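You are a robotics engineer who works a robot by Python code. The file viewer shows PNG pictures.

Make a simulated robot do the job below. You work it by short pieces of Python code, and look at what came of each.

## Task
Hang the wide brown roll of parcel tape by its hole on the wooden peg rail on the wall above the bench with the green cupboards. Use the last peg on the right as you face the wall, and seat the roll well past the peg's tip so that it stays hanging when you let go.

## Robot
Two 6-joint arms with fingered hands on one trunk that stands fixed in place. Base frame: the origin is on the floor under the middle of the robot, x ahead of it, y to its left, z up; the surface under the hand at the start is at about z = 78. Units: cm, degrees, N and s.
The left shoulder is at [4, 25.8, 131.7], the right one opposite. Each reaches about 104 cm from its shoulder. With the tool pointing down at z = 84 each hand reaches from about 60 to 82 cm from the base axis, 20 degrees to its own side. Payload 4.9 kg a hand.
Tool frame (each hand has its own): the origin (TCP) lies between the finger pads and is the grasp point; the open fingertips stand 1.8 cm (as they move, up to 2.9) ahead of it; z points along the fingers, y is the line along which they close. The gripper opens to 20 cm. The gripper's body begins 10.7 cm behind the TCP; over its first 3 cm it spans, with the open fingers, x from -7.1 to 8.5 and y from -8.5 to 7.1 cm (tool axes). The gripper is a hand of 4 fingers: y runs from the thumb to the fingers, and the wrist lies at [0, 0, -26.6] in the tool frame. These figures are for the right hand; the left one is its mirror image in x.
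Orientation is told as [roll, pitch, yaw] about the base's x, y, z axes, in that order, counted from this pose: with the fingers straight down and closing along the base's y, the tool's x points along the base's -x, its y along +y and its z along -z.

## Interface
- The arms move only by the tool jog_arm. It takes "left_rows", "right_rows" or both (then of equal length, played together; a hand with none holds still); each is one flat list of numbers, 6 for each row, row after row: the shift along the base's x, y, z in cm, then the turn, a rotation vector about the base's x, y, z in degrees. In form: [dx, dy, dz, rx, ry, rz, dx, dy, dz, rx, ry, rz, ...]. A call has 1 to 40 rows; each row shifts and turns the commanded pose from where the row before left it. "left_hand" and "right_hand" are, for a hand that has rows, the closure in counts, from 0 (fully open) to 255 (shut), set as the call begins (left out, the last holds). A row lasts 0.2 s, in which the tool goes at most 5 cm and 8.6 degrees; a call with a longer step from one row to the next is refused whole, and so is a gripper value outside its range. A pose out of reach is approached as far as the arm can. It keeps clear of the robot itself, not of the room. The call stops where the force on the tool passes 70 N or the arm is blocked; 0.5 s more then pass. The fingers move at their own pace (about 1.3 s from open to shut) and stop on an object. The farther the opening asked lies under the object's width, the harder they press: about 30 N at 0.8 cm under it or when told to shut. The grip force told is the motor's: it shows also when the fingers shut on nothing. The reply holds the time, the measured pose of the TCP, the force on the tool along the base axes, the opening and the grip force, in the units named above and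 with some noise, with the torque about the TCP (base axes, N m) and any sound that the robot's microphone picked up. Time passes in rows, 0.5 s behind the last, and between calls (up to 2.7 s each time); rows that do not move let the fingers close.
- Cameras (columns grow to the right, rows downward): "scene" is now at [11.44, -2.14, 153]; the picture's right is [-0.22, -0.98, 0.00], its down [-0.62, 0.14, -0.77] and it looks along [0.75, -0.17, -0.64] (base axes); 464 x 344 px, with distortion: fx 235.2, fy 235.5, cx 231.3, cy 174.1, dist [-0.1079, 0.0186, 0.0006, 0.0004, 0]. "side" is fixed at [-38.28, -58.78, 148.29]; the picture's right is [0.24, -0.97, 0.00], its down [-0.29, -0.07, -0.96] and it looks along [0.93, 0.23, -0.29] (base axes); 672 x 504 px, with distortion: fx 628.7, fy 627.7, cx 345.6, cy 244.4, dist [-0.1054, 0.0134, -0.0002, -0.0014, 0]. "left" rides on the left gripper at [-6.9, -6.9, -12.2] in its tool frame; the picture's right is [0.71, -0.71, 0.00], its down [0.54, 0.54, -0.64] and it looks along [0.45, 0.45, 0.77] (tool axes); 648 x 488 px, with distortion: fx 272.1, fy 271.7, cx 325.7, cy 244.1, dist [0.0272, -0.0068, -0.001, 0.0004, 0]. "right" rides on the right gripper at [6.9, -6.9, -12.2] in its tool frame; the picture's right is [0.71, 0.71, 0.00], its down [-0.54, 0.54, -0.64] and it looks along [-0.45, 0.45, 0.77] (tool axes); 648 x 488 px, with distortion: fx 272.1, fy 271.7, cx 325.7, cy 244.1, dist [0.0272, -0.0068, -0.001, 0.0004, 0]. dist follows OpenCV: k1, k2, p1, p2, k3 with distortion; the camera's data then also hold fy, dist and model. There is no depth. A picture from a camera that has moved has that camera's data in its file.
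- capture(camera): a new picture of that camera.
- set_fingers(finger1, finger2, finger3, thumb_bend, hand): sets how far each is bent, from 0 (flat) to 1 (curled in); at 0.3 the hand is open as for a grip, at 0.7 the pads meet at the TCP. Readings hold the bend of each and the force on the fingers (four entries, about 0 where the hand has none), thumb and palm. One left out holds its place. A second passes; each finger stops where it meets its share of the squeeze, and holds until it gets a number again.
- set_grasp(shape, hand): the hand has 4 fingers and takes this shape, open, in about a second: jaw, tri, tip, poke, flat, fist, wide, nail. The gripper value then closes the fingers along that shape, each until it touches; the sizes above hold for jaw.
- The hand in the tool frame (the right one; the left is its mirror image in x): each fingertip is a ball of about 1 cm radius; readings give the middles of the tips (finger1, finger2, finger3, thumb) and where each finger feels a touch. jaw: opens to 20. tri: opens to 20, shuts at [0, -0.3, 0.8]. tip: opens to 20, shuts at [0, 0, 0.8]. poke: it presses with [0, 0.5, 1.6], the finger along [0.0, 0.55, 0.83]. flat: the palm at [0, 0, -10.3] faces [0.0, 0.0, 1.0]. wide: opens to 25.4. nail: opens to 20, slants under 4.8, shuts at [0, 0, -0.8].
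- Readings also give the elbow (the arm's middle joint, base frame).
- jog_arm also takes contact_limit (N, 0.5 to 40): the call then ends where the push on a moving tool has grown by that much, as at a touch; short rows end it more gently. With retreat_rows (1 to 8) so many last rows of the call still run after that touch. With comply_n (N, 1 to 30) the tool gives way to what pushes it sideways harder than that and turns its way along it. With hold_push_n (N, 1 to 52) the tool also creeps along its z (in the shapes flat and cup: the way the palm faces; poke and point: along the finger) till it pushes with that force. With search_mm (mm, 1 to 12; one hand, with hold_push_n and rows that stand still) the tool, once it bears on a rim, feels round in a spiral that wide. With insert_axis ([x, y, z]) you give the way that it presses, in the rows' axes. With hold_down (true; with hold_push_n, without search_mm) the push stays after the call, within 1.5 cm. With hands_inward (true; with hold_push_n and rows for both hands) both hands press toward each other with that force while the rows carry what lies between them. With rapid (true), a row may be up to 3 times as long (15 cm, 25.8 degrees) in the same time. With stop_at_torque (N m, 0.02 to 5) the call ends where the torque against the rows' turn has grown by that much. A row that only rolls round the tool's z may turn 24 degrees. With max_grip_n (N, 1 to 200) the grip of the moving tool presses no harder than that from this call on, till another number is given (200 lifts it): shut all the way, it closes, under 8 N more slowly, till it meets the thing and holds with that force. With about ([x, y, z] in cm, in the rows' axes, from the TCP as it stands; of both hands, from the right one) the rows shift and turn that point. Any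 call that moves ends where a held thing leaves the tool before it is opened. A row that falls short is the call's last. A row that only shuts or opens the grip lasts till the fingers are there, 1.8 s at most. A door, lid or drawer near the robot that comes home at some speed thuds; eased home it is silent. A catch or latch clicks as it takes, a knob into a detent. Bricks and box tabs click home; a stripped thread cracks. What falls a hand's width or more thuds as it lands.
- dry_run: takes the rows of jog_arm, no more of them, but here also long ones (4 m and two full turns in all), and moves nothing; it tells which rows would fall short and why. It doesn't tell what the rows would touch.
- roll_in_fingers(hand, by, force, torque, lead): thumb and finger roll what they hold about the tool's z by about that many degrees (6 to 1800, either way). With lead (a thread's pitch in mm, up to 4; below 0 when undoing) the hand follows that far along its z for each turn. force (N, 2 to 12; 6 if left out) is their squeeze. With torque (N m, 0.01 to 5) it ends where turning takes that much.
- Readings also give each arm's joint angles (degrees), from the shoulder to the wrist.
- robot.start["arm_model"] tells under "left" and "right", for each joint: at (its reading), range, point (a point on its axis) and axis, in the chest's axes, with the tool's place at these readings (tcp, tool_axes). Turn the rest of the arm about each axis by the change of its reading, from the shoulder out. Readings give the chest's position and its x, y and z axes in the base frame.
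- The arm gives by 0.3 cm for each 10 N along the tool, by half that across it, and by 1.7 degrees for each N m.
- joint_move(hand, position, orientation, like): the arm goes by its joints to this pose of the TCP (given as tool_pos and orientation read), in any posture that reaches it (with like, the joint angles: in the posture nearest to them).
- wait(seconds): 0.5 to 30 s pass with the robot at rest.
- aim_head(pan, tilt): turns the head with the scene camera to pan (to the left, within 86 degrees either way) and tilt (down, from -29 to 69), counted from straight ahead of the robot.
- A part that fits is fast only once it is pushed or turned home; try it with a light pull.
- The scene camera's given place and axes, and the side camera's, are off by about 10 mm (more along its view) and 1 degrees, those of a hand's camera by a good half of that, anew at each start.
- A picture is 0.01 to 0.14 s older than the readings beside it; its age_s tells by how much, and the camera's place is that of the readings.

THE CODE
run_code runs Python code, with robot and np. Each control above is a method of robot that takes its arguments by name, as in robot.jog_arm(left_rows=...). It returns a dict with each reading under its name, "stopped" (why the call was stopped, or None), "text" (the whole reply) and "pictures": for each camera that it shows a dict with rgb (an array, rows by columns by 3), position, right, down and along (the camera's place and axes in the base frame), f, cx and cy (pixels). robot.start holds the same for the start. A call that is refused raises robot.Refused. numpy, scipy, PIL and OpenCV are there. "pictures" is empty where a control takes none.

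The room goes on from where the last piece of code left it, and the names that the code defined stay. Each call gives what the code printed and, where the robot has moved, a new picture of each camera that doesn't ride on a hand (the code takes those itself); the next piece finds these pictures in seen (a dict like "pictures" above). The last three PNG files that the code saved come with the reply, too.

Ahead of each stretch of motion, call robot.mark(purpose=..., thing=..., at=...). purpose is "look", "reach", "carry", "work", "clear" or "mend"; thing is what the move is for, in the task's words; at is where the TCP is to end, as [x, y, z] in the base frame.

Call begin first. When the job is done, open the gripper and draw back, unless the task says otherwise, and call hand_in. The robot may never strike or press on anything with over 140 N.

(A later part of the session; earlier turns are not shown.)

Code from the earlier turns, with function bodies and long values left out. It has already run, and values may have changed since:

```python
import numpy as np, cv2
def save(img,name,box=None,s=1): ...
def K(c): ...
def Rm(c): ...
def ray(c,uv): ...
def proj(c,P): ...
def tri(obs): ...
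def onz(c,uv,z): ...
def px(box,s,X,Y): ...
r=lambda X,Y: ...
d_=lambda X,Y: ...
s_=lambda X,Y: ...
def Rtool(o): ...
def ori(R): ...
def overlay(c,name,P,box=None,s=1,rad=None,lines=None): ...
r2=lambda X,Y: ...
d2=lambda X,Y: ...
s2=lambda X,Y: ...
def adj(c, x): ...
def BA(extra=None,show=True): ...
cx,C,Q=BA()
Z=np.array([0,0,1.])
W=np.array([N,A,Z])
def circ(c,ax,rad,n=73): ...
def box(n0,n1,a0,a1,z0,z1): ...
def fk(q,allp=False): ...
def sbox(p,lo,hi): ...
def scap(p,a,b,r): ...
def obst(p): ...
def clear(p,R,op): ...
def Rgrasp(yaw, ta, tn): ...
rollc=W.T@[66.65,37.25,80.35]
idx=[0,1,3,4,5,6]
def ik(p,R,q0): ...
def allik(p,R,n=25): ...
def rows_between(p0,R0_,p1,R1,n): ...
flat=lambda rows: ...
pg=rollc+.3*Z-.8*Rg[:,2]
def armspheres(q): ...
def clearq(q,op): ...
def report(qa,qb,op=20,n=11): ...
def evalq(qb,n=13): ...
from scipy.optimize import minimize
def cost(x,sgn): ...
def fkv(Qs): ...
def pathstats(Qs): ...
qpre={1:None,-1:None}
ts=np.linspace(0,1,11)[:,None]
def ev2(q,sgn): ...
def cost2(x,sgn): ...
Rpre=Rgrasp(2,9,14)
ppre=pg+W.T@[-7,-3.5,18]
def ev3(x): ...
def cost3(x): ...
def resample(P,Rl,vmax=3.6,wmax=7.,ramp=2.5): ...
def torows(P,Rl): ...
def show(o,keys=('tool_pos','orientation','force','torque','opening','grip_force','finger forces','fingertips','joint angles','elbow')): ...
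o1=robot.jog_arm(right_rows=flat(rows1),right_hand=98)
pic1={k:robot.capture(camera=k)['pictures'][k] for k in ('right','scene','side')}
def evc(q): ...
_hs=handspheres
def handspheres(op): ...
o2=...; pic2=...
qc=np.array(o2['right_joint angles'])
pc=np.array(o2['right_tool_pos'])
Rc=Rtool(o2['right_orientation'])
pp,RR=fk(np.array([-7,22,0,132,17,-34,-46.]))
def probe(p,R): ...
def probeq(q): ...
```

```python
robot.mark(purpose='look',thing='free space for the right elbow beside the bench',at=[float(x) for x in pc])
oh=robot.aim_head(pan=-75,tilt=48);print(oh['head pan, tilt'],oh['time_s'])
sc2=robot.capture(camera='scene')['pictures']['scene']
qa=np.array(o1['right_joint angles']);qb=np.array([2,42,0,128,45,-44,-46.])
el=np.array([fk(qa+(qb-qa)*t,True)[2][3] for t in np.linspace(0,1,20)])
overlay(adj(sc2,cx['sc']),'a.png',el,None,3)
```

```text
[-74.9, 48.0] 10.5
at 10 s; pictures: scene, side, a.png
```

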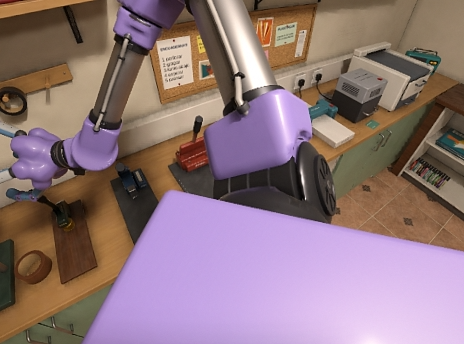

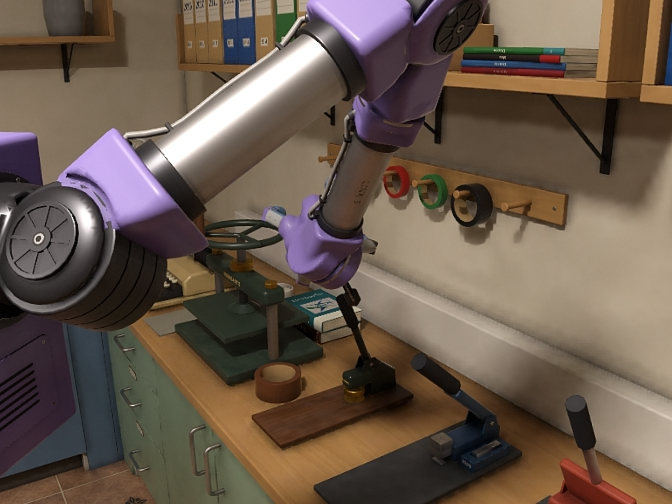

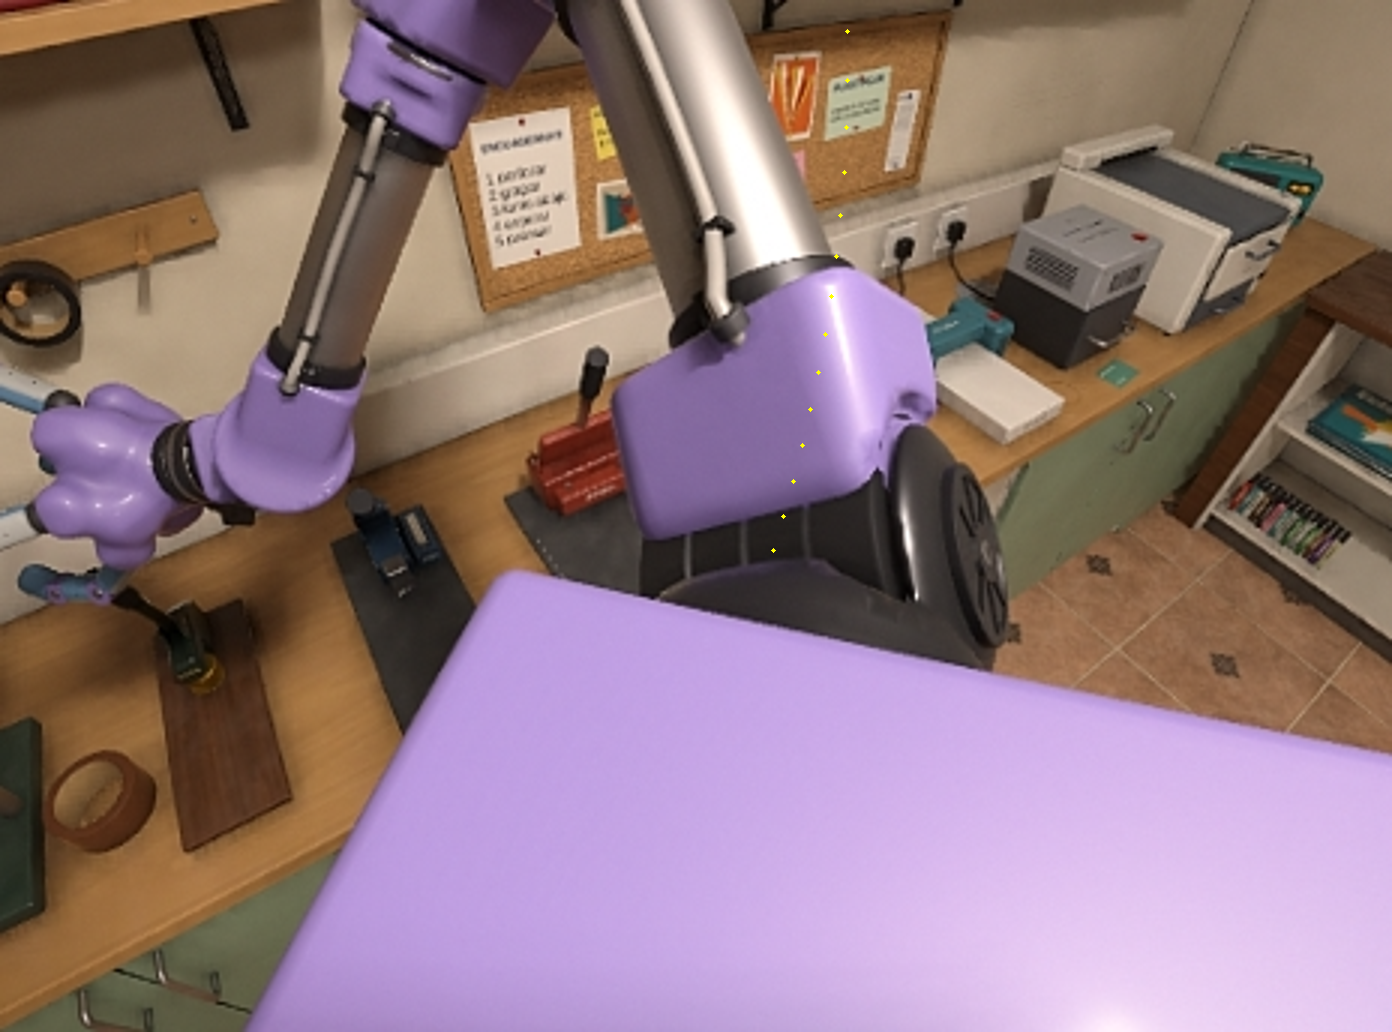

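```python
Rpre=Rgrasp(2,12,6);ppre=pg+W.T@[-3,-3.5,15]
for q in allik(ppre,Rpre): qpre[int(np.sign(q[5]))]=q;print(q)
print(clear(ppre,Rpre,12.3));print(probe(ppre,Rpre))
print('direct path of the move that ran');report(np.array(o1['right_joint angles']),qc,12.3,6)
def ev2(q,sgn):
    P,R,cm,L,ang=pathstats(qc+(q-qc)*ts);dev=scap(P,P[0],P[-1],0).max();sink=min(P[0,2],P[-1,2])-P[:,2].min()
    P2,R2,cm2,L2,ang2=pathstats(q+(qpre[sgn]-q)*ts)
    return dict(dev=dev,sink=sink,cm=cm,L=L,ang=ang,cm2=cm2,L2=L2,ang2=ang2,pb=P[-1],z=R[-1][:,2])
def cost2(x,sgn):
    q=np.zeros(7);q[idx]=x;e=ev2(q,sgn)
    return e['L']+e['L2']+.2*(e['ang']+e['ang2'])+5*max(0,e['dev']-14)+5*max(0,10-e['cm'])+5*max(0,e['sink']-1.5)
for sgn in (1,-1):
  for x0 in ([5,20,128,150 if sgn>0 else 40,sgn*50,-60],[0,10,125,80,sgn*35,-60]):
    s=minimize(cost2,x0,args=(sgn,),bounds=[(-40,70),(-5,26),(70,133),(-158,158),(30,150) if sgn>0 else (-150,-30),(-165,165)],method='SLSQP',options=dict(maxiter=150,eps=.05))
    q=np.zeros(7);q[idx]=s.x
    print(q,round(s.fun,1),{k:np.round(v,1).tolist() for k,v in ev2(q,sgn).items()})
```

```text
[  36.62   -8.15    0.     85.22   51.75 -140.64  -34.59]
[ 36.62  -8.14   0.    85.21 122.91 140.62  36.56]
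{'base': 15.089963569439838, 'post': 5.128525795967487, 'beam': 4.378467755586847, 'plat': 11.35112697264537, 'wheel': 9.925790826167686, 'board': 13.549884792297533, 'bench': 15.049884792297533, 'lever': 2.004047385025087, 'emb': 8.315190955783342, 'blue': 19.686315022041764, 'shelf': 24.522005221533895, 'wall': 37.072366003342914, 'black': 30.993748324147766, 'brk': 42.292026723338786}
another posture of the arm reaches the last pose)
direct path of the move that ran
0.0 tcp [ 60.43 -30.08 122.42] z [ 0.54  0.42 -0.73] elb [ 11.1  -51.66 157.88] dev 0.0 shelf 15.0 shelf 18.1
0.2 tcp [ 56.2  -22.7  120.15] z [ 0.38  0.66 -0.65] elb [ 13.35 -51.47 157.35] dev 8.8 lever 16.5 shelf 19.1
0.4 tcp [ 55.12 -17.13 121.7 ] z [ 0.36  0.83 -0.43] elb [ 15.56 -51.28 156.63] dev 14.0 lever 18.7 shelf 20.9
0.6 tcp [ 57.97 -15.74 124.01] z [ 0.51  0.84 -0.19] elb [ 17.71 -51.09 155.72] dev 14.6 lever 18.1 blue 23.0
0.8 tcp [ 62.91 -19.6  123.5 ] z [ 0.75  0.66 -0.06] elb [ 19.79 -50.9  154.62] dev 9.9 lever 15.6 blue 20.3
1.0 tcp [ 66.08 -27.88 118.09] z [ 0.94  0.31 -0.13] elb [ 21.78 -50.7  153.34] dev 0.0 blue 9.8 blue 18.5
[  3.    19.51   0.   129.38 149.55  50.36 -59.85] 144.1 {'dev': 8.9, 'sink': 0.0, 'cm': 9.5, 'L': 27.8, 'ang': 178.8, 'cm2': -2.3, 'L2': 43.8, 'ang2': 171.4, 'pb': [66.7, -36.1, 121.9], 'z': [1.0, -0.2, 0.1]}
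[-11.06  -3.34   0.   130.86  86.3   32.19 -57.25] 138.8 {'dev': 3.3, 'sink': 0.0, 'cm': 9.0, 'L': 17.2, 'ang': 134.9, 'cm2': -2.4, 'L2': 50.2, 'ang2': 196.1, 'pb': [57.0, -38.2, 121.5], 'z': [0.8, -0.5, 0.4]}
[ -1.97  17.49   0.   131.32  54.   -59.7  -52.51] 62.5 {'dev': 5.8, 'sink': 0.0, 'cm': 9.4, 'L': 18.0, 'ang': 38.5, 'cm2': 2.0, 'L2': 20.3, 'ang2': 66.6, 'pb': [62.0, -18.1, 111.9], 'z': [0.9, 0.4, -0.2]}
[ 12.49  25.24   0.   125.88  74.27 -79.71 -44.27] 59.1 {'dev': 5.1, 'sink': 0.2, 'cm': 9.8, 'L': 15.9, 'ang': 37.5, 'cm2': 0.0, 'L2': 23.2, 'ang2': 57.4, 'pb': [63.6, -18.2, 115.2], 'z': [0.7, 0.6, -0.4]}
at 10 s; pictures: scene, side
```

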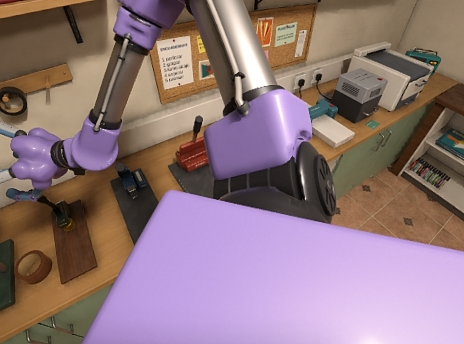

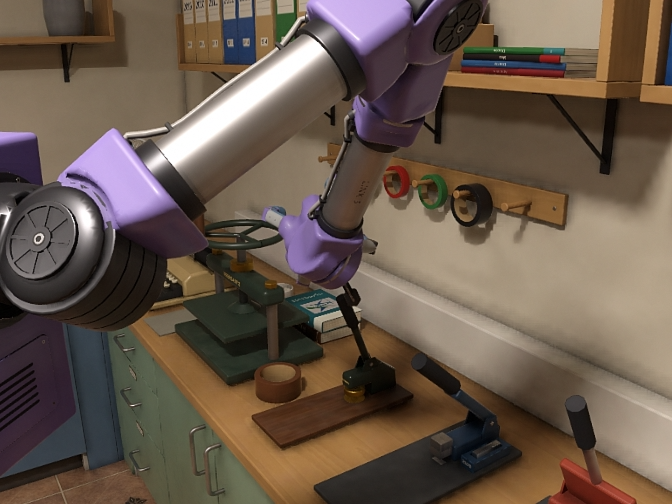

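```python
robot.mark(purpose='reach',thing='wide brown roll of parcel tape',at=[float(x) for x in pg])
def tryjm(q,mincm=8,maxdev=15):
    q=np.array(q,float);e=ev2(q,int(np.sign(q[5])));print(q,{k:np.round(v,1).tolist() for k,v in e.items()})
    if e['cm']<mincm or e['dev']>maxdev: print('skipped');return None
    p,R=fk(q);sols=allik(p,R,20);print(' sols',sols)
    if any(s[1]>90 for s in sols): print('skipped, elbow-up possible');return None
    try:
        o=robot.joint_move(hand='right',position=[float(x) for x in p],orientation=[float(x) for x in ori(R)],like=[float(x) for x in q]);show(o);return o
    except robot.Refused as ex: print(' refused',ex);return None
o3=tryjm([14,22,0,125,72,-82,-44])
if o3:
    pic3={k:robot.capture(camera=k)['pictures'][k] for k in ('right','scene','side')};save(pic3['right']['rgb'],'a.png',None,2)
```

```text
[ 14.  22.   0. 125.  72. -82. -44.] {'dev': 5.2, 'sink': 0.3, 'cm': 9.5, 'L': 16.3, 'ang': 37.5, 'cm2': 0.1, 'L2': 22.5, 'ang2': 57.1, 'pb': [64.7, -18.0, 115.5], 'z': [0.8, 0.5, -0.4]}
 sols [array([ 14.,  22.,   0., 125.,  72., -82., -44.]), array([  14.  ,   21.99,    0.  ,  124.99, -154.99,   81.99,   88.98])]
 refused it found no way there; nothing moved
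at 10 s; pictures: scene, side
```

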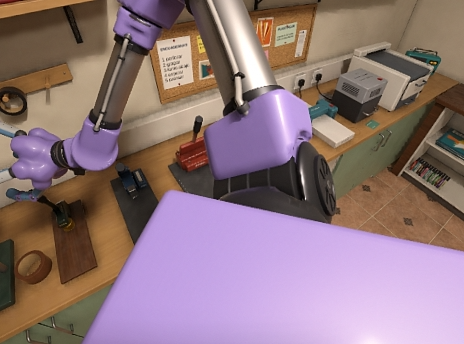

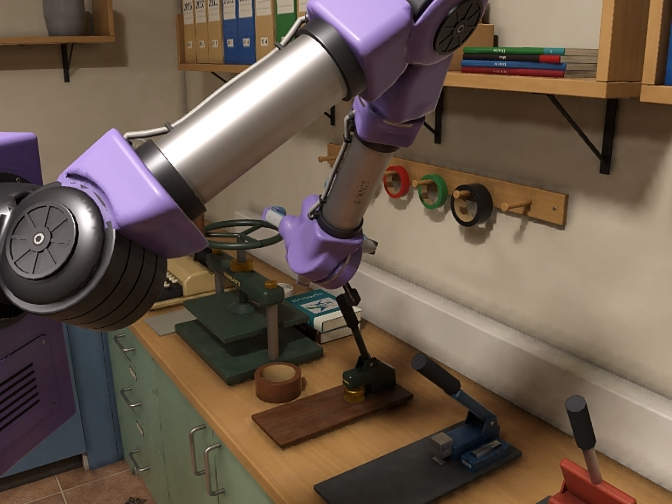

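```python
def jrows(qs,n):
    qs=np.array(qs,float);u=np.linspace(0,len(qs)-1,n+1);Qs=np.array([np.interp(u,np.arange(len(qs)),qs[:,i]) for i in range(7)]).T
    P,R=fkv(Qs);return torows(P,R),Qs,P,R
qb=np.array([14,22,0,125,72,-82,-44.])
for n in (20,40):
    rows,Qs,P,R=jrows([qc,qb],n)
    print(n,robot.dry_run(right_rows=flat(rows))['text'].split('\n')[0])
rows,Qs,P,R=jrows([qc,qb],40)
for k in (8,12,14,16,18,20,24,28,32): print(k,Qs[k],robot.dry_run(right_rows=flat(rows[:k]))['text'].split('\n')[0])
o=robot.dry_run(right_rows=flat(rows[:8]));print({k:v for k,v in o.items() if k!='pictures'})
```

```text
20 every row is in reach
40 every row is in reach
8 [-23.36 114.88   0.   127.4  114.    31.6  -94.56] every row is in reach
12 [-18.69 103.27   0.   127.1  108.75  17.4  -88.24] every row is in reach
14 [-16.36  97.46   0.   126.95 106.12  10.3  -85.08] every row is in reach
16 [-14.02  91.66   0.   126.8  103.5    3.2  -81.92] every row is in reach
18 [-11.69  85.85   0.   126.65 100.88  -3.9  -78.76] every row is in reach
20 [ -9.35  80.05   0.   126.5   98.25 -11.   -75.6 ] every row is in reach
24 [ -4.68  68.44   0.   126.2   93.   -25.2  -69.28] every row is in reach
28 [ -0.01  56.83   0.   125.9   87.75 -39.4  -62.96] every row is in reach
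32 [  4.66  45.22   0.   125.6   82.5  -53.6  -56.64] every row is in reach
{'stopped': None, 'text': 'every row is in reach\nright fingertips at the last pose, as now bent (base frame): [[61.9, -24.7, 112.8], [61.5, -21.2, 122.2], [66.6, -29.3, 125.4], [66.9, -32.8, 116.0]]', 'every row is in reach': '', 'right fingertips at the last pose, as now bent (base frame)': [[61.9, -24.7, 112.8], [61.5, -21.2, 122.2], [66.6, -29.3, 125.4], [66.9, -32.8, 116.0]]}
at 10 s; pictures: scene, side
```

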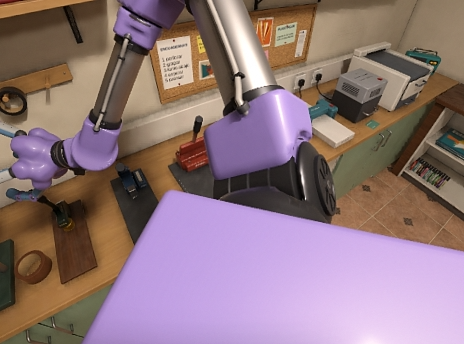

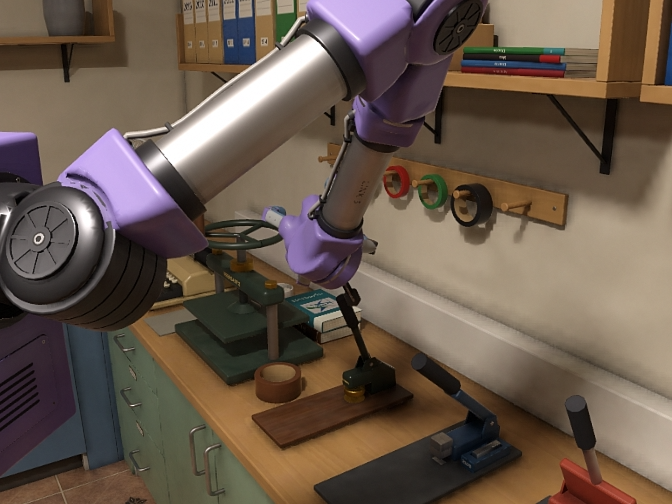

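```python
def tryjm(q,like=True,mincm=7,maxdev=13):
    q=np.array(q,float);e=ev2(q,int(np.sign(q[5])));print(q,{k:np.round(v,1).tolist() for k,v in e.items()})
    if e['cm']<mincm or e['dev']>maxdev or e['sink']>3: print(' skipped');return None
    p,R=fk(q);sols=allik(p,R,20)
    if any(s[1]>90 or s[4]<-100 for s in sols): print(' skipped, bad posture possible',sols);return None
    try:
        kw=dict(like=[float(x) for x in q]) if like else {}
        o=robot.joint_move(hand='right',position=[float(x) for x in p],orientation=[float(x) for x in ori(R)],**kw);show(o);return o
    except robot.Refused as ex: print(' refused',ex);return None
for q in ([10,10,0,123,52,-80,-44],[20,12,0,120,56,-90,-44],[5,12,0,128,48,-62,-50],[25,15,0,118,62,-100,-44]):
    o3=tryjm(q)
    if o3: break
if o3:
    pic3={k:robot.capture(camera=k)['pictures'][k] for k in ('right','scene','side')};save(pic3['right']['rgb'],'a.png',None,2)
```

```text
[ 10.  10.   0. 123.  52. -80. -44.] {'dev': 5.2, 'sink': 0.0, 'cm': 4.1, 'L': 19.2, 'ang': 43.4, 'cm2': 1.8, 'L2': 15.1, 'ang2': 55.8, 'pb': [67.4, -19.3, 109.9], 'z': [0.8, 0.4, -0.4]}
 skipped
[ 20.  12.   0. 120.  56. -90. -44.] {'dev': 4.0, 'sink': 0.4, 'cm': 7.1, 'L': 17.7, 'ang': 42.3, 'cm2': 0.2, 'L2': 20.3, 'ang2': 52.7, 'pb': [70.0, -21.0, 115.1], 'z': [0.8, 0.3, -0.4]}
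 refused it found no way there; nothing moved
[  5.  12.   0. 128.  48. -62. -50.] {'dev': 6.2, 'sink': 0.0, 'cm': 9.1, 'L': 16.8, 'ang': 40.0, 'cm2': 1.6, 'L2': 21.2, 'ang2': 69.6, 'pb': [66.1, -19.1, 115.4], 'z': [0.9, 0.4, -0.2]}
 refused it found no way there; nothing moved
[  25.   15.    0.  118.   62. -100.  -44.] {'dev': 3.9, 'sink': 0.7, 'cm': 8.1, 'L': 17.1, 'ang': 43.9, 'cm2': -0.1, 'L2': 21.8, 'ang2': 46.7, 'pb': [70.2, -22.9, 116.1], 'z': [0.8, 0.3, -0.5]}
 refused it found no way there; nothing moved
at 10 s; pictures: scene, side
```

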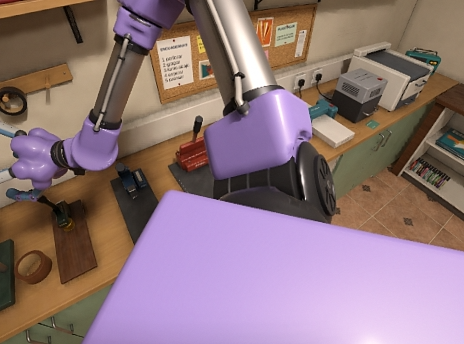

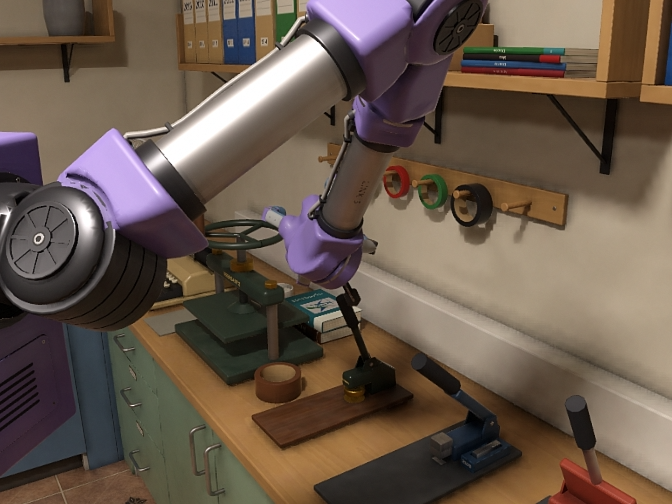

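```python
qb=np.array([25,15,0,118,62,-100,-44.])
EL=np.array([fk(qc+(qb-qc)*t,True)[2][3] for t in np.linspace(0,1,15)]);print(EL)
def seenby(c,P):
    q=(P-c['position'])@Rm(c).T;uv=proj(c,P);h,w=c['rgb'].shape[:2]
    return (q[:,2]>0)&(np.hypot(q[:,0],q[:,1])/np.maximum(q[:,2],1e-6)<1.7)&(uv[:,0]>=0)&(uv[:,0]<w)&(uv[:,1]>=0)&(uv[:,1]<h)
for name,off in (('centre',[0,0,0]),('under',[0,0,-8]),('back',[-8,0,0]),('out',[0,-8,0])):
    print(name,[''.join(k[1] if seenby(C[k],(e+off)[None])[0] else '-' for k in ('sd','sc','rh')) for e in EL])
overlay(C['sc'],'a.png',EL[8:],None,3,8.)
overlay(C['sd'],'b.png',EL[3:],None,2,8.)
```

```text
[[ 21.78 -50.7  153.34]
 [ 18.21 -54.66 150.92]
 [ 14.85 -57.93 147.62]
 [ 11.89 -60.45 143.54]
 [  9.5  -62.15 138.83]
 [  7.79 -63.   133.68]
 [  6.85 -62.97 128.28]
 [  6.71 -62.07 122.85]
 [  7.36 -60.32 117.62]
 [  8.76 -57.75 112.8 ]
 [ 10.8  -54.43 108.58]
 [ 13.34 -50.44 105.13]
 [ 16.22 -45.87 102.57]
 [ 19.25 -40.83 101.  ]
 [ 22.22 -35.43 100.46]]
centre ['---', 'd--', 'd--', 'd--', 'd--', 'd--', 'd--', 'd--', 'd--', 'd--', 'd--', 'd--', 'dc-', 'dc-', 'dch']
under ['d--', 'd--', 'd--', 'd--', 'd--', 'd--', 'd--', 'd--', '---', '---', '---', '-c-', '-c-', '-c-', '-ch']
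back ['---', 'd--', 'd--', 'd--', 'd--', 'd--', 'd--', 'd--', '---', '---', '---', '---', '---', '---', '---']
out ['---', 'd--', 'd--', 'd--', 'd--', 'd--', 'd--', 'd--', 'd--', 'd--', '---', '---', '-c-', 'dc-', 'dc-']
at 10 s; pictures: a.png, b.png
```

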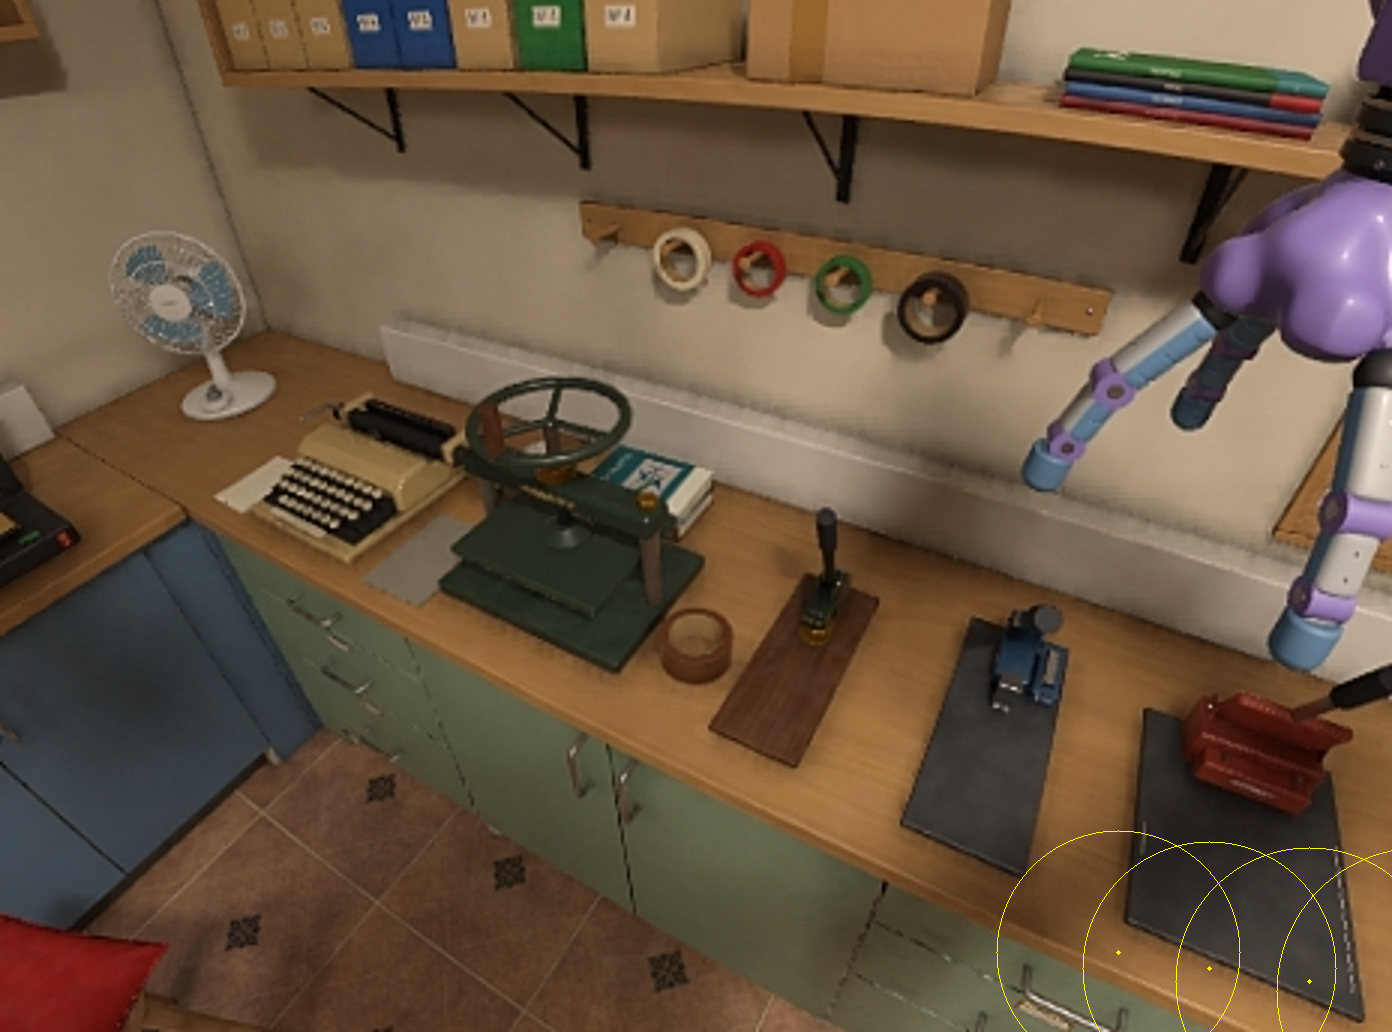

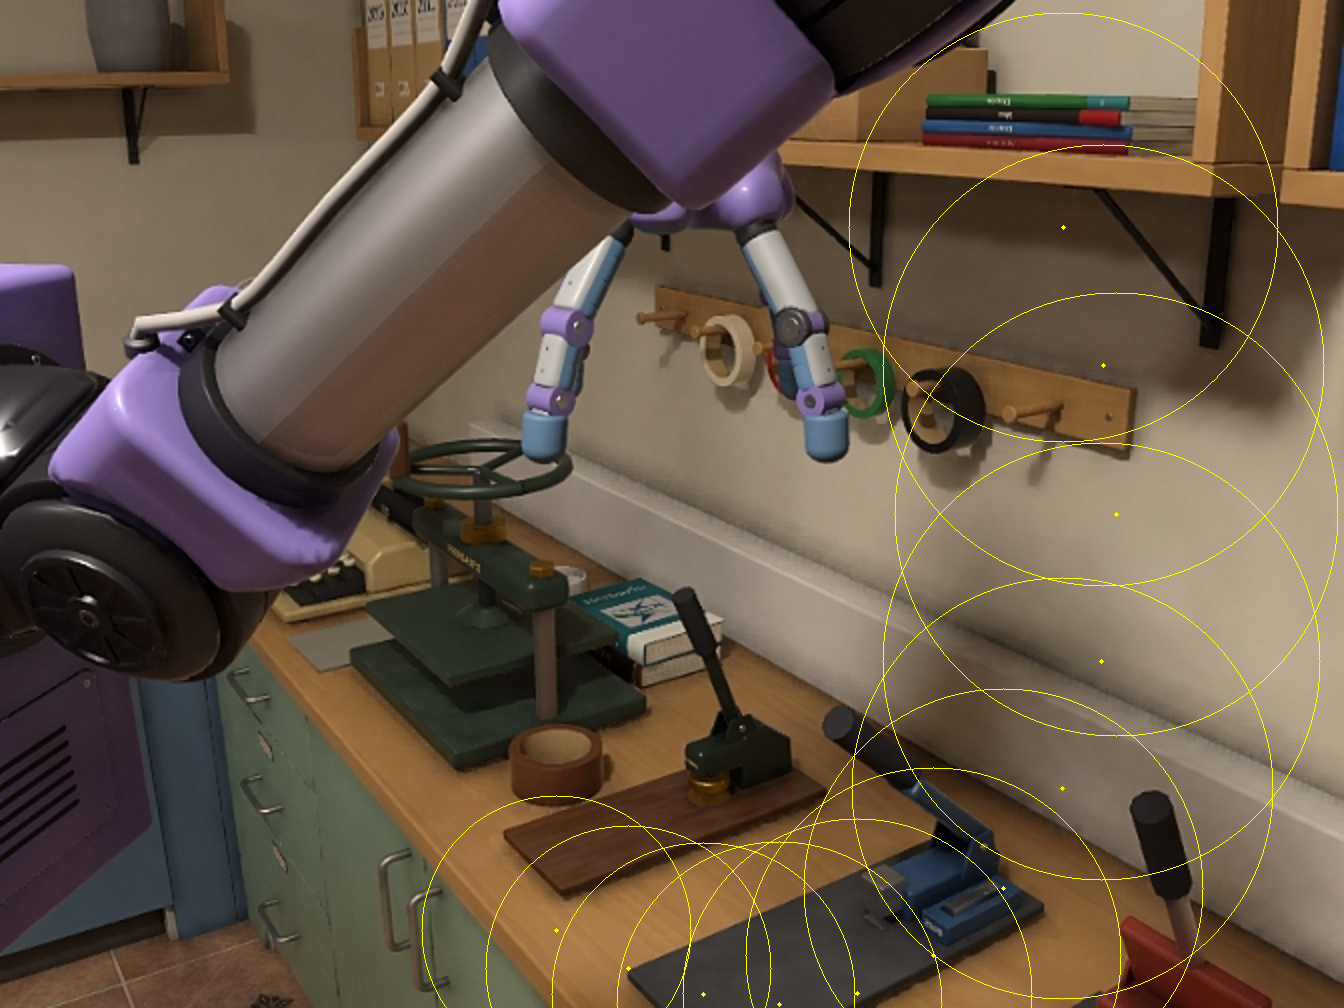

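```python
from scipy.interpolate import CubicSpline,PchipInterpolator
H12=handspheres(12.3)
def clr_many(P,R,H):
    X=(P[:,None]+np.einsum('nij,kj->nki',R,H[:,:3])).reshape(-1,3)@W.T
    ob=obst(X);return {k:(v.reshape(len(P),-1)-H[:,3]).min(1) for k,v in ob.items()}
def j2of(P,R):
    w=P-26.6*R[:,:,2]-np.array([4,-25.8,131.7]);D=np.linalg.norm(w,axis=1)
    l1,l2=37.3,38.5;d=(D**2+l1**2-l2**2)/(2*l1);return np.degrees(np.arcsin(np.clip(-w[:,1]/d,-1,1)))
GY,GA,GN=2.,6.,0.
Rg=Rgrasp(GY,GA,GN);pg=rollc+.3*Z-.8*Rg[:,2]
hs=np.array([0,4,9,15,22,30.])
def desc(x,hh,pg_=None):
    pg_=pg if pg_ is None else pg_
    V=np.vstack([[0,0,GA,GN],[0,-.3,GA,GN],np.array(x).reshape(4,4)]);v=PchipInterpolator(hs,V)(hh)
    return pg_+np.c_[v[:,0],v[:,1],hh]@W,np.array([Rgrasp(GY,a,b) for a,b in v[:,2:]])
hh=np.linspace(0,30,31)
def cd(x):
    P,R=desc(x,hh);c=clr_many(P,R,H12);m=np.min([c[k] for k in ('post','beam','wheel','lever','plat')],0)[5:]
    V=np.vstack([[0,0,GA,GN],[0,-.3,GA,GN],np.array(x).reshape(4,4)]);sl=np.diff(V,axis=0)/np.diff(hs)[:,None]
    return np.log(np.exp(-1.5*m).sum())/1.5+.3*np.maximum(0,-9-j2of(P,R)).max()+.5*(np.diff(sl,axis=0)**2*[3,3,.5,.5]).sum()+.01*((V[-1]-[-3,-6,12,30])**2).sum()
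s=minimize(cd,[-1,-1,7,1,-3,-2,9,5,-3,-4,10,15,-3,-6,12,30],method='SLSQP',options=dict(maxiter=100,eps=.02));xd=s.x;print(xd.reshape(4,4))
P,R=desc(xd,hh);c=clr_many(P,R,H12);q=qpre[-1]
for i in range(0,31,2):
    q,e=ik(P[i],R[i],q);print(hh[i],P[i],q,round(e,2),{k:round(float(v[i]),1) for k,v in c.items() if v[i]<5})
```

```text
code29:21: RuntimeWarning: divide by zero encountered in log
  return np.log(np.exp(-1.5*m).sum())/1.5+.3*np.maximum(0,-9-j2of(P,R)).max()+.5*(np.diff(sl,axis=0)**2*[3,3,.5,.5]).sum()+.01*((V[-1]-[-3,-6,12,30])**2).sum()
scipy/optimize/_numdiff.py:686: RuntimeWarning: invalid value encountered in subtract
  df = [f_eval - f0 for f_eval in f_evals]
[[ 24334.8    8636.39 -23154.44  27332.44]
 [ 29967.68   1977.66   7113.27  21399.37]
 [  3094.39 -16421.78  15508.42 -17939.09]
 [-41848.91 -28664.99  11007.9  -23033.4 ]]
0.0 [ 74.47 -16.66  81.45] [  45.6    -6.12    0.     48.6    35.19 -109.54  -52.48] 0.0 {'base': 0.7, 'post': 1.5, 'beam': 2.8, 'plat': 3.5, 'board': 1.1, 'bench': 1.1, 'emb': 1.6}
2.0 [ 74.3  -16.86  83.45] [  45.26   -6.11    0.     52.08   37.49 -114.04  -50.2 ] 0.0 {'base': 2.0, 'post': 1.7, 'beam': 2.5, 'plat': 4.1, 'board': 2.2, 'bench': 3.1, 'emb': 1.8}
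4.0 [ 74.27 -16.89  85.45] [  45.52   -6.2     0.     54.5    39.59 -118.01  -47.97] 0.0 {'base': 3.7, 'post': 1.7, 'beam': 1.5, 'plat': 5.0, 'board': 3.9, 'lever': 4.8, 'emb': 3.0}
6.0 [ 7913.41 -2940.      87.45] [ 84.23  20.03   0.     9.78 -10.78  -5.77 -71.01] 8325.49 {'wall': -7760.6}
8.0 [20725.89 -8080.2     89.45] [ 84.26  21.09   0.     9.99 -10.85  -5.6  -71.13] 22128.32 {'bench': 4.0, 'wall': -20740.4}
10.0 [ 24937.3  -11009.53     91.45] [ 84.25  23.71   0.     9.96 -11.17  -5.41 -71.43] 27141.64 {'bench': -14.4, 'wall': -25844.9}
12.0 [ 25533.45 -14078.34     93.45] [ 83.99  28.7    0.     9.93 -10.97  -5.5  -71.4 ] 29037.65 {'wall': -28340.3}
14.0 [ 24644.68 -17201.82     95.45] [ 83.51  34.86   0.    10.03 -10.86  -5.34 -71.46] 29932.44 {'bench': -11.5, 'wall': -29752.0}
16.0 [ 21775.25 -19307.24     97.45] [ 82.84  41.48   0.    10.11 -10.77  -5.47 -71.49] 28978.05 {'bench': 4.6, 'wall': -28998.3}
18.0 [ 13467.53 -19141.95     99.45] [ 80.67  54.88   0.    10.06 -10.29  -5.46 -71.48] 23277.61 {'wall': -22693.1}
20.0 [  2209.87 -17230.45    101.45] [ 46.73  84.26   0.     9.46 -16.54  -5.17 -80.59] 17241.62 {'wall': -13023.0}
22.0 [ -8553.71 -14327.66    103.45] [ 99.71 120.08   0.     9.34 -20.45  -5.07 -92.68] 16562.85 {'wall': -3059.3}
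24.0 [-18263.15 -10683.56    105.45] [ 96.47 147.     0.    10.5  -15.16  -6.26 -62.62] 21045.24 {}
26.0 [-28550.35  -6023.7     107.45] [ 98.54 147.     0.    14.07 -69.87 -24.73 -65.04] 29078.74 {}
28.0 [-39259.28   -316.3     109.45] [100.49 147.     0.    17.03 -72.95 -37.55 -66.32] 39172.55 {}
30.0 [-50233.89   6470.39    111.45] [103.14 147.     0.    21.63 -72.39 -46.02 -66.58] 50570.44 {}
at 10 s; pictures: none, as the robot has not moved
```

```python
from scipy.special import logsumexp
def cd(x):
    P,R=desc(x,hh);c=clr_many(P,R,H12);m=np.min([c[k] for k in ('post','beam','wheel','lever','plat')],0)[5:]
    V=np.vstack([[0,0,GA,GN],[0,-.3,GA,GN],np.array(x).reshape(4,4)]);sl=np.diff(V,axis=0)/np.diff(hs)[:,None]
    return logsumexp(-1.5*m)/1.5+.3*np.maximum(0,-9-j2of(P,R)).max()+.5*(np.diff(sl,axis=0)**2*[3,3,.5,.5]).sum()+.02*((V[-1]-[-2,-6,18,30])**2).sum()
s=minimize(cd,[-1,-1,7,1,-3,-2,9,5,-3,-4,10,15,-3,-6,12,30],bounds=[(-8,2),(-8,1),(0,25),(-3,40)]*4,method='L-BFGS-B',options=dict(maxiter=100,eps=.02));xd=s.x;print(xd.reshape(4,4))
P,R=desc(xd,hh);c=clr_many(P,R,H12);q=qpre[-1]
for i in range(0,31,2):
    q,e=ik(P[i],R[i],q);print(hh[i],P[i],q,round(e,2),{k:round(float(v[i]),1) for k,v in c.items() if v[i]<5})
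```

```text
[[-1.12 -1.97  6.77  1.99]
 [-2.26 -3.04  8.26  6.56]
 [-1.72 -5.03 12.43 14.2 ]
 [-0.3  -7.94 18.89 27.31]]
0.0 [ 74.47 -16.66  81.45] [  45.6    -6.12    0.     48.6    35.19 -109.54  -52.48] 0.0 {'base': 0.7, 'post': 1.5, 'beam': 2.8, 'plat': 3.5, 'board': 1.1, 'bench': 1.1, 'emb': 1.6}
2.0 [ 74.41 -16.73  83.45] [  45.54   -6.2     0.     51.58   37.28 -113.72  -50.29] 0.0 {'base': 1.9, 'post': 1.6, 'beam': 2.4, 'plat': 3.9, 'board': 2.3, 'bench': 3.1, 'emb': 1.9}
4.0 [ 74.27 -16.89  85.45] [  45.52   -6.2     0.     54.5    39.59 -118.01  -47.97] 0.0 {'base': 3.7, 'post': 1.7, 'beam': 1.5, 'plat': 5.0, 'board': 3.9, 'lever': 4.8, 'emb': 3.0}
6.0 [ 73.68 -17.11  87.45] [  44.35   -6.34    0.     59.38   42.1  -123.04  -45.18] 0.0 {'post': 2.0, 'beam': 0.6, 'lever': 4.2, 'emb': 3.5}
8.0 [ 72.71 -17.32  89.45] [  42.39   -6.71    0.     65.6    44.47 -128.36  -42.15] 0.0 {'post': 2.4, 'beam': 1.4, 'lever': 3.4, 'emb': 3.3}
10.0 [ 72.01 -17.39  91.45] [  41.24   -7.24    0.     70.43   46.33 -132.85  -39.46] 0.0 {'post': 2.8, 'beam': 2.0, 'lever': 2.8, 'emb': 4.2}
12.0 [ 71.42 -17.31  93.45] [  40.36   -8.06    0.     74.78   47.45 -136.75  -37.11] 0.0 {'post': 3.3, 'beam': 2.9, 'lever': 2.4}
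14.0 [ 70.94 -17.31  95.45] [  39.69   -8.9     0.     78.76   48.14 -140.1   -35.23] 0.0 {'post': 4.3, 'beam': 3.7, 'lever': 1.9}
16.0 [ 70.62 -17.61  97.45] [  39.3    -9.39    0.     82.34   48.84 -142.87  -33.86] 0.0 {'post': 4.8, 'beam': 4.1, 'lever': 1.8}
18.0 [ 70.35 -18.08  99.45] [  38.88   -9.63    0.     86.     49.43 -144.99  -33.03] 0.0 {'lever': 2.5}
20.0 [ 70.1  -18.66 101.45] [  38.41   -9.76    0.     89.72   49.67 -146.48  -32.77] 0.0 {'lever': 3.1}
22.0 [ 69.84 -19.27 103.45] [  37.95   -9.92    0.     93.38   49.31 -147.34  -33.09] 0.0 {'lever': 2.6}
24.0 [ 69.59 -19.93 105.45] [  37.48  -10.12    0.     97.     48.1  -147.39  -34.22] 0.0 {'lever': 2.9}
26.0 [ 69.36 -20.68 107.45] [  36.95  -10.31    0.    100.62   46.02 -146.43  -36.29] 0.0 {'lever': 3.9}
28.0 [ 69.16 -21.5  109.45] [  36.33  -10.46    0.    104.2    43.2  -144.49  -39.19] 0.0 {}
30.0 [ 68.96 -22.39 111.45] [  35.64  -10.55    0.    107.74   39.88 -141.69  -42.73] 0.0 {}
at 10 s; pictures: none, as the robot has not moved
```

```python
qb=np.array([20,14,0,121,60,-90,-44.])
cp,cR=fk(np.array([2,42,0,128,45,-44,-46.]))  # last commanded pose
qcc,_=ik(cp,cR,qc);print(qcc,cp,pc)
def crossrows(n,dy,dz=0):
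    k=np.arange(n)+.5;v=np.minimum(1,np.minimum(k,n-k)/2.5+.08);u=np.r_[0,np.cumsum(v)]/v.sum()
    Qs=qcc+(qb-qcc)*u[:,None];P,R=fkv(Qs);b=np.exp(-((Qs[:,1]-90)/25)**2);b-=b[0]*(1-u)+b[-1]*u
    P=P+np.outer(b,[0,-dy,dz]);return torows(P,R),P,R,Qs
print(ev2(qb,-1))
for n in (18,24):
    for dy in (-.6,-.3,-.15,0,.15,.3,.6):
        rows,P,R,Qs=crossrows(n,dy)
        rows=rows+rows_between(P[-1],R[-1],pg,Rg,6)
        print(n,dy,robot.dry_run(right_rows=flat(rows))['text'].split('\n')[0][:200])
```

```text
[ -32.71  138.05    0.    127.99  124.54   59.93 -107.48] [ 66.08 -27.91 118.04] [ 66.17 -27.77 118.07]
{'dev': np.float64(4.245062895575227), 'sink': np.float64(0.5098631560055367), 'cm': np.float64(8.03305417904113), 'L': np.float64(17.01934632758538), 'ang': np.float64(40.59272328260776), 'cm2': np.float64(0.1308865453479715), 'L2': np.float64(21.35529670960491), 'ang2': np.float64(53.263399702219985), 'pb': array([ 69.14, -20.4 , 116.04]), 'z': array([ 0.82,  0.38, -0.42])}
18 -0.6 right hand would fall short: row 15, 16, 17, 18, 19, 20, 21, 22, 23, 24 (row 15: joint 2 at its end (1 is at the shoulder); short by 0.8 cm and 2.0 degrees; another posture of the arm reaches the last
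18 -0.3 right hand would fall short: row 15, 16, 17, 18, 19, 20, 21, 22, 23, 24 (row 15: joint 2 at its end (1 is at the shoulder); short by 0.9 cm and 2.0 degrees; another posture of the arm reaches the last
18 -0.15 right hand would fall short: row 15, 16, 17, 18, 19, 20, 21, 22, 23, 24 (row 15: joint 2 at its end (1 is at the shoulder); short by 0.9 cm and 2.0 degrees; another posture of the arm reaches the last
18 0 every row is in reach
18 0.15 every row is in reach
18 0.3 every row is in reach
18 0.6 right hand would fall short: row 7 (row 7: the arm can't take that pose from this posture; short by 0.4 cm and 1.0 degrees; another posture of the arm reaches the last pose)
24 -0.6 right hand would fall short: row 20, 21, 22, 23, 24, 25, 26, 27, 28, 29, 30 (row 20: joint 2 at its end (1 is at the shoulder); short by 0.6 cm and 1.0 degrees; another posture of the arm reaches the 
24 -0.3 right hand would fall short: row 20, 21, 22, 23, 24, 25, 26, 27, 28, 29, 30 (row 20: joint 2 at its end (1 is at the shoulder); short by 0.6 cm and 1.0 degrees; another posture of the arm reaches the 
24 -0.15 right hand would fall short: row 20, 21, 22, 23, 24, 25, 26, 27, 28, 29, 30 (row 20: joint 2 at its end (1 is at the shoulder); short by 0.6 cm and 1.0 degrees; another posture of the arm reaches the 
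24 0 every row is in reach
24 0.15 every row is in reach
24 0.3 every row is in reach
24 0.6 right hand would fall short: row 9 (row 9: the arm can't take that pose from this posture; short by 0.3 cm and 1.0 degrees; another posture of the arm reaches the last pose)
at 10 s; pictures: scene, side
```

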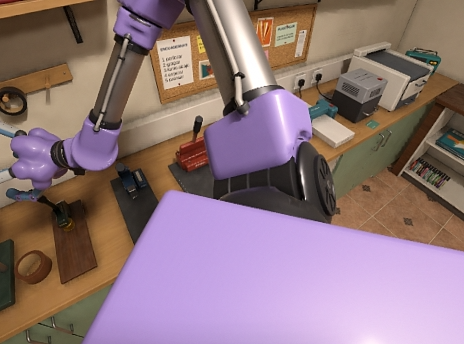

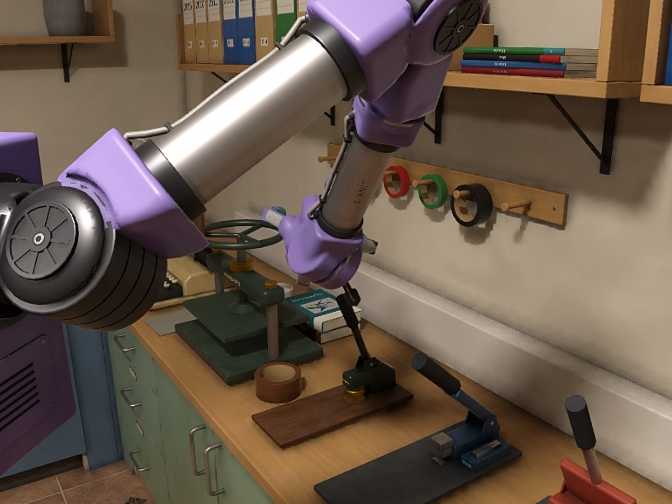

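```python
robot.mark(purpose='reach',thing='wide brown roll of parcel tape',at=[float(x) for x in pg])
robot.aim_head(pan=-24,tilt=36)
rows,P,R,Qs=crossrows(24,.18)
o3=robot.jog_arm(right_rows=flat(rows));show(o3)
cmdp,cmdR=P[-1],R[-1];print(cmdp,ori(cmdR))
pic3={k:robot.capture(camera=k)['pictures'][k] for k in ('right','scene','side')};save(pic3['right']['rgb'],'a.png',None,2)
```

```text
t 17.3 stopped None
  tool_pos [69.33, -20.51, 116.09]
  orientation [45.9, -52.8, -27.6]
  force [-0.7, 0.4, 0.4]
  torque [0.0, -0.01, 0.02]
  opening 12.24
  grip_force 0.1
  finger forces [0.0, 0.1, 0.0, 0.1, 0.0, 0.0]
  fingertips [[7.13, 0.01, 0.84], [0.04, 7.14, 0.75], [-7.1, -0.06, 0.85], [-0.06, -7.07, 0.75]]
  joint angles [20.3, 13.9, 0.0, 120.9, 60.0, -90.3, -43.8]
  elbow [19.71, -34.95, 98.64]
["right joints allow a turn about the tool's z of: [210.0, -120.0]"]
[ 69.14 -20.4  116.04] [ 45.94 -52.88 -27.52]
at 17 s; pictures: scene, side, a.png
```

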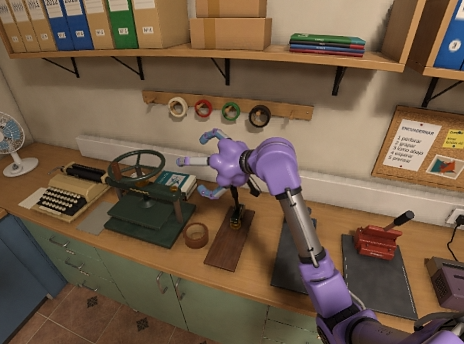

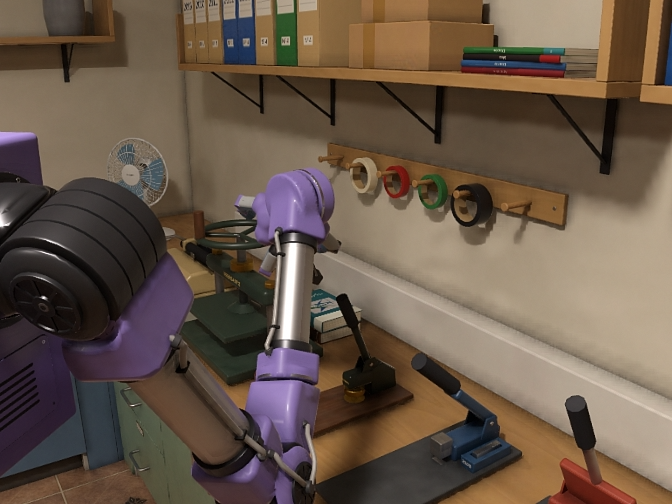

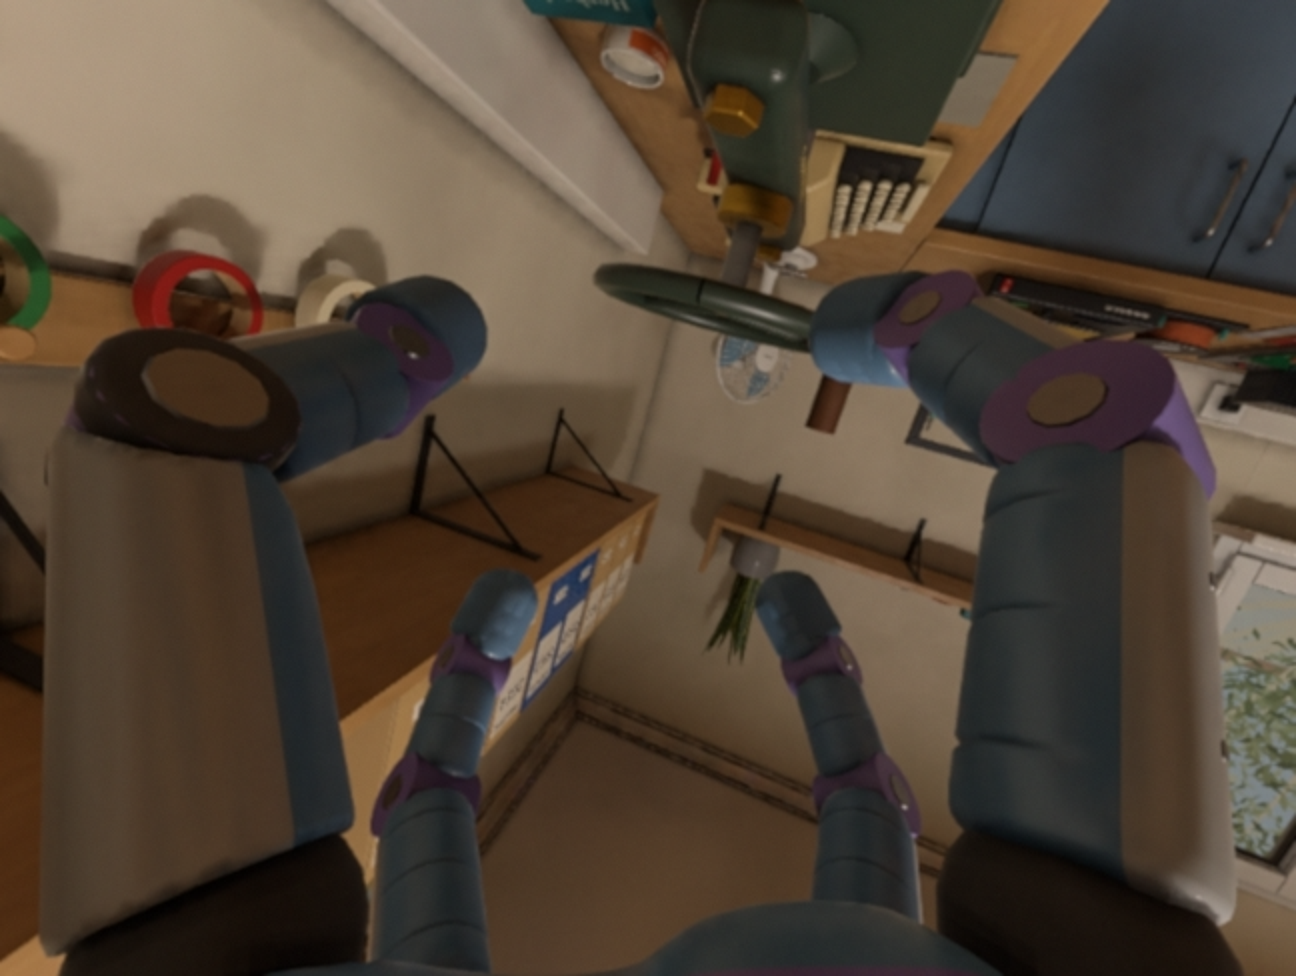

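```python
save(pic1['right']['rgb'],'a.png',(190,0,420,230),5)
save(pic2['right']['rgb'],'b.png',(40,0,320,130),5)
save(pic3['right']['rgb'],'c.png',(260,0,460,170),6)
```

```text
at 17 s; pictures: a.png, b.png, c.png
```

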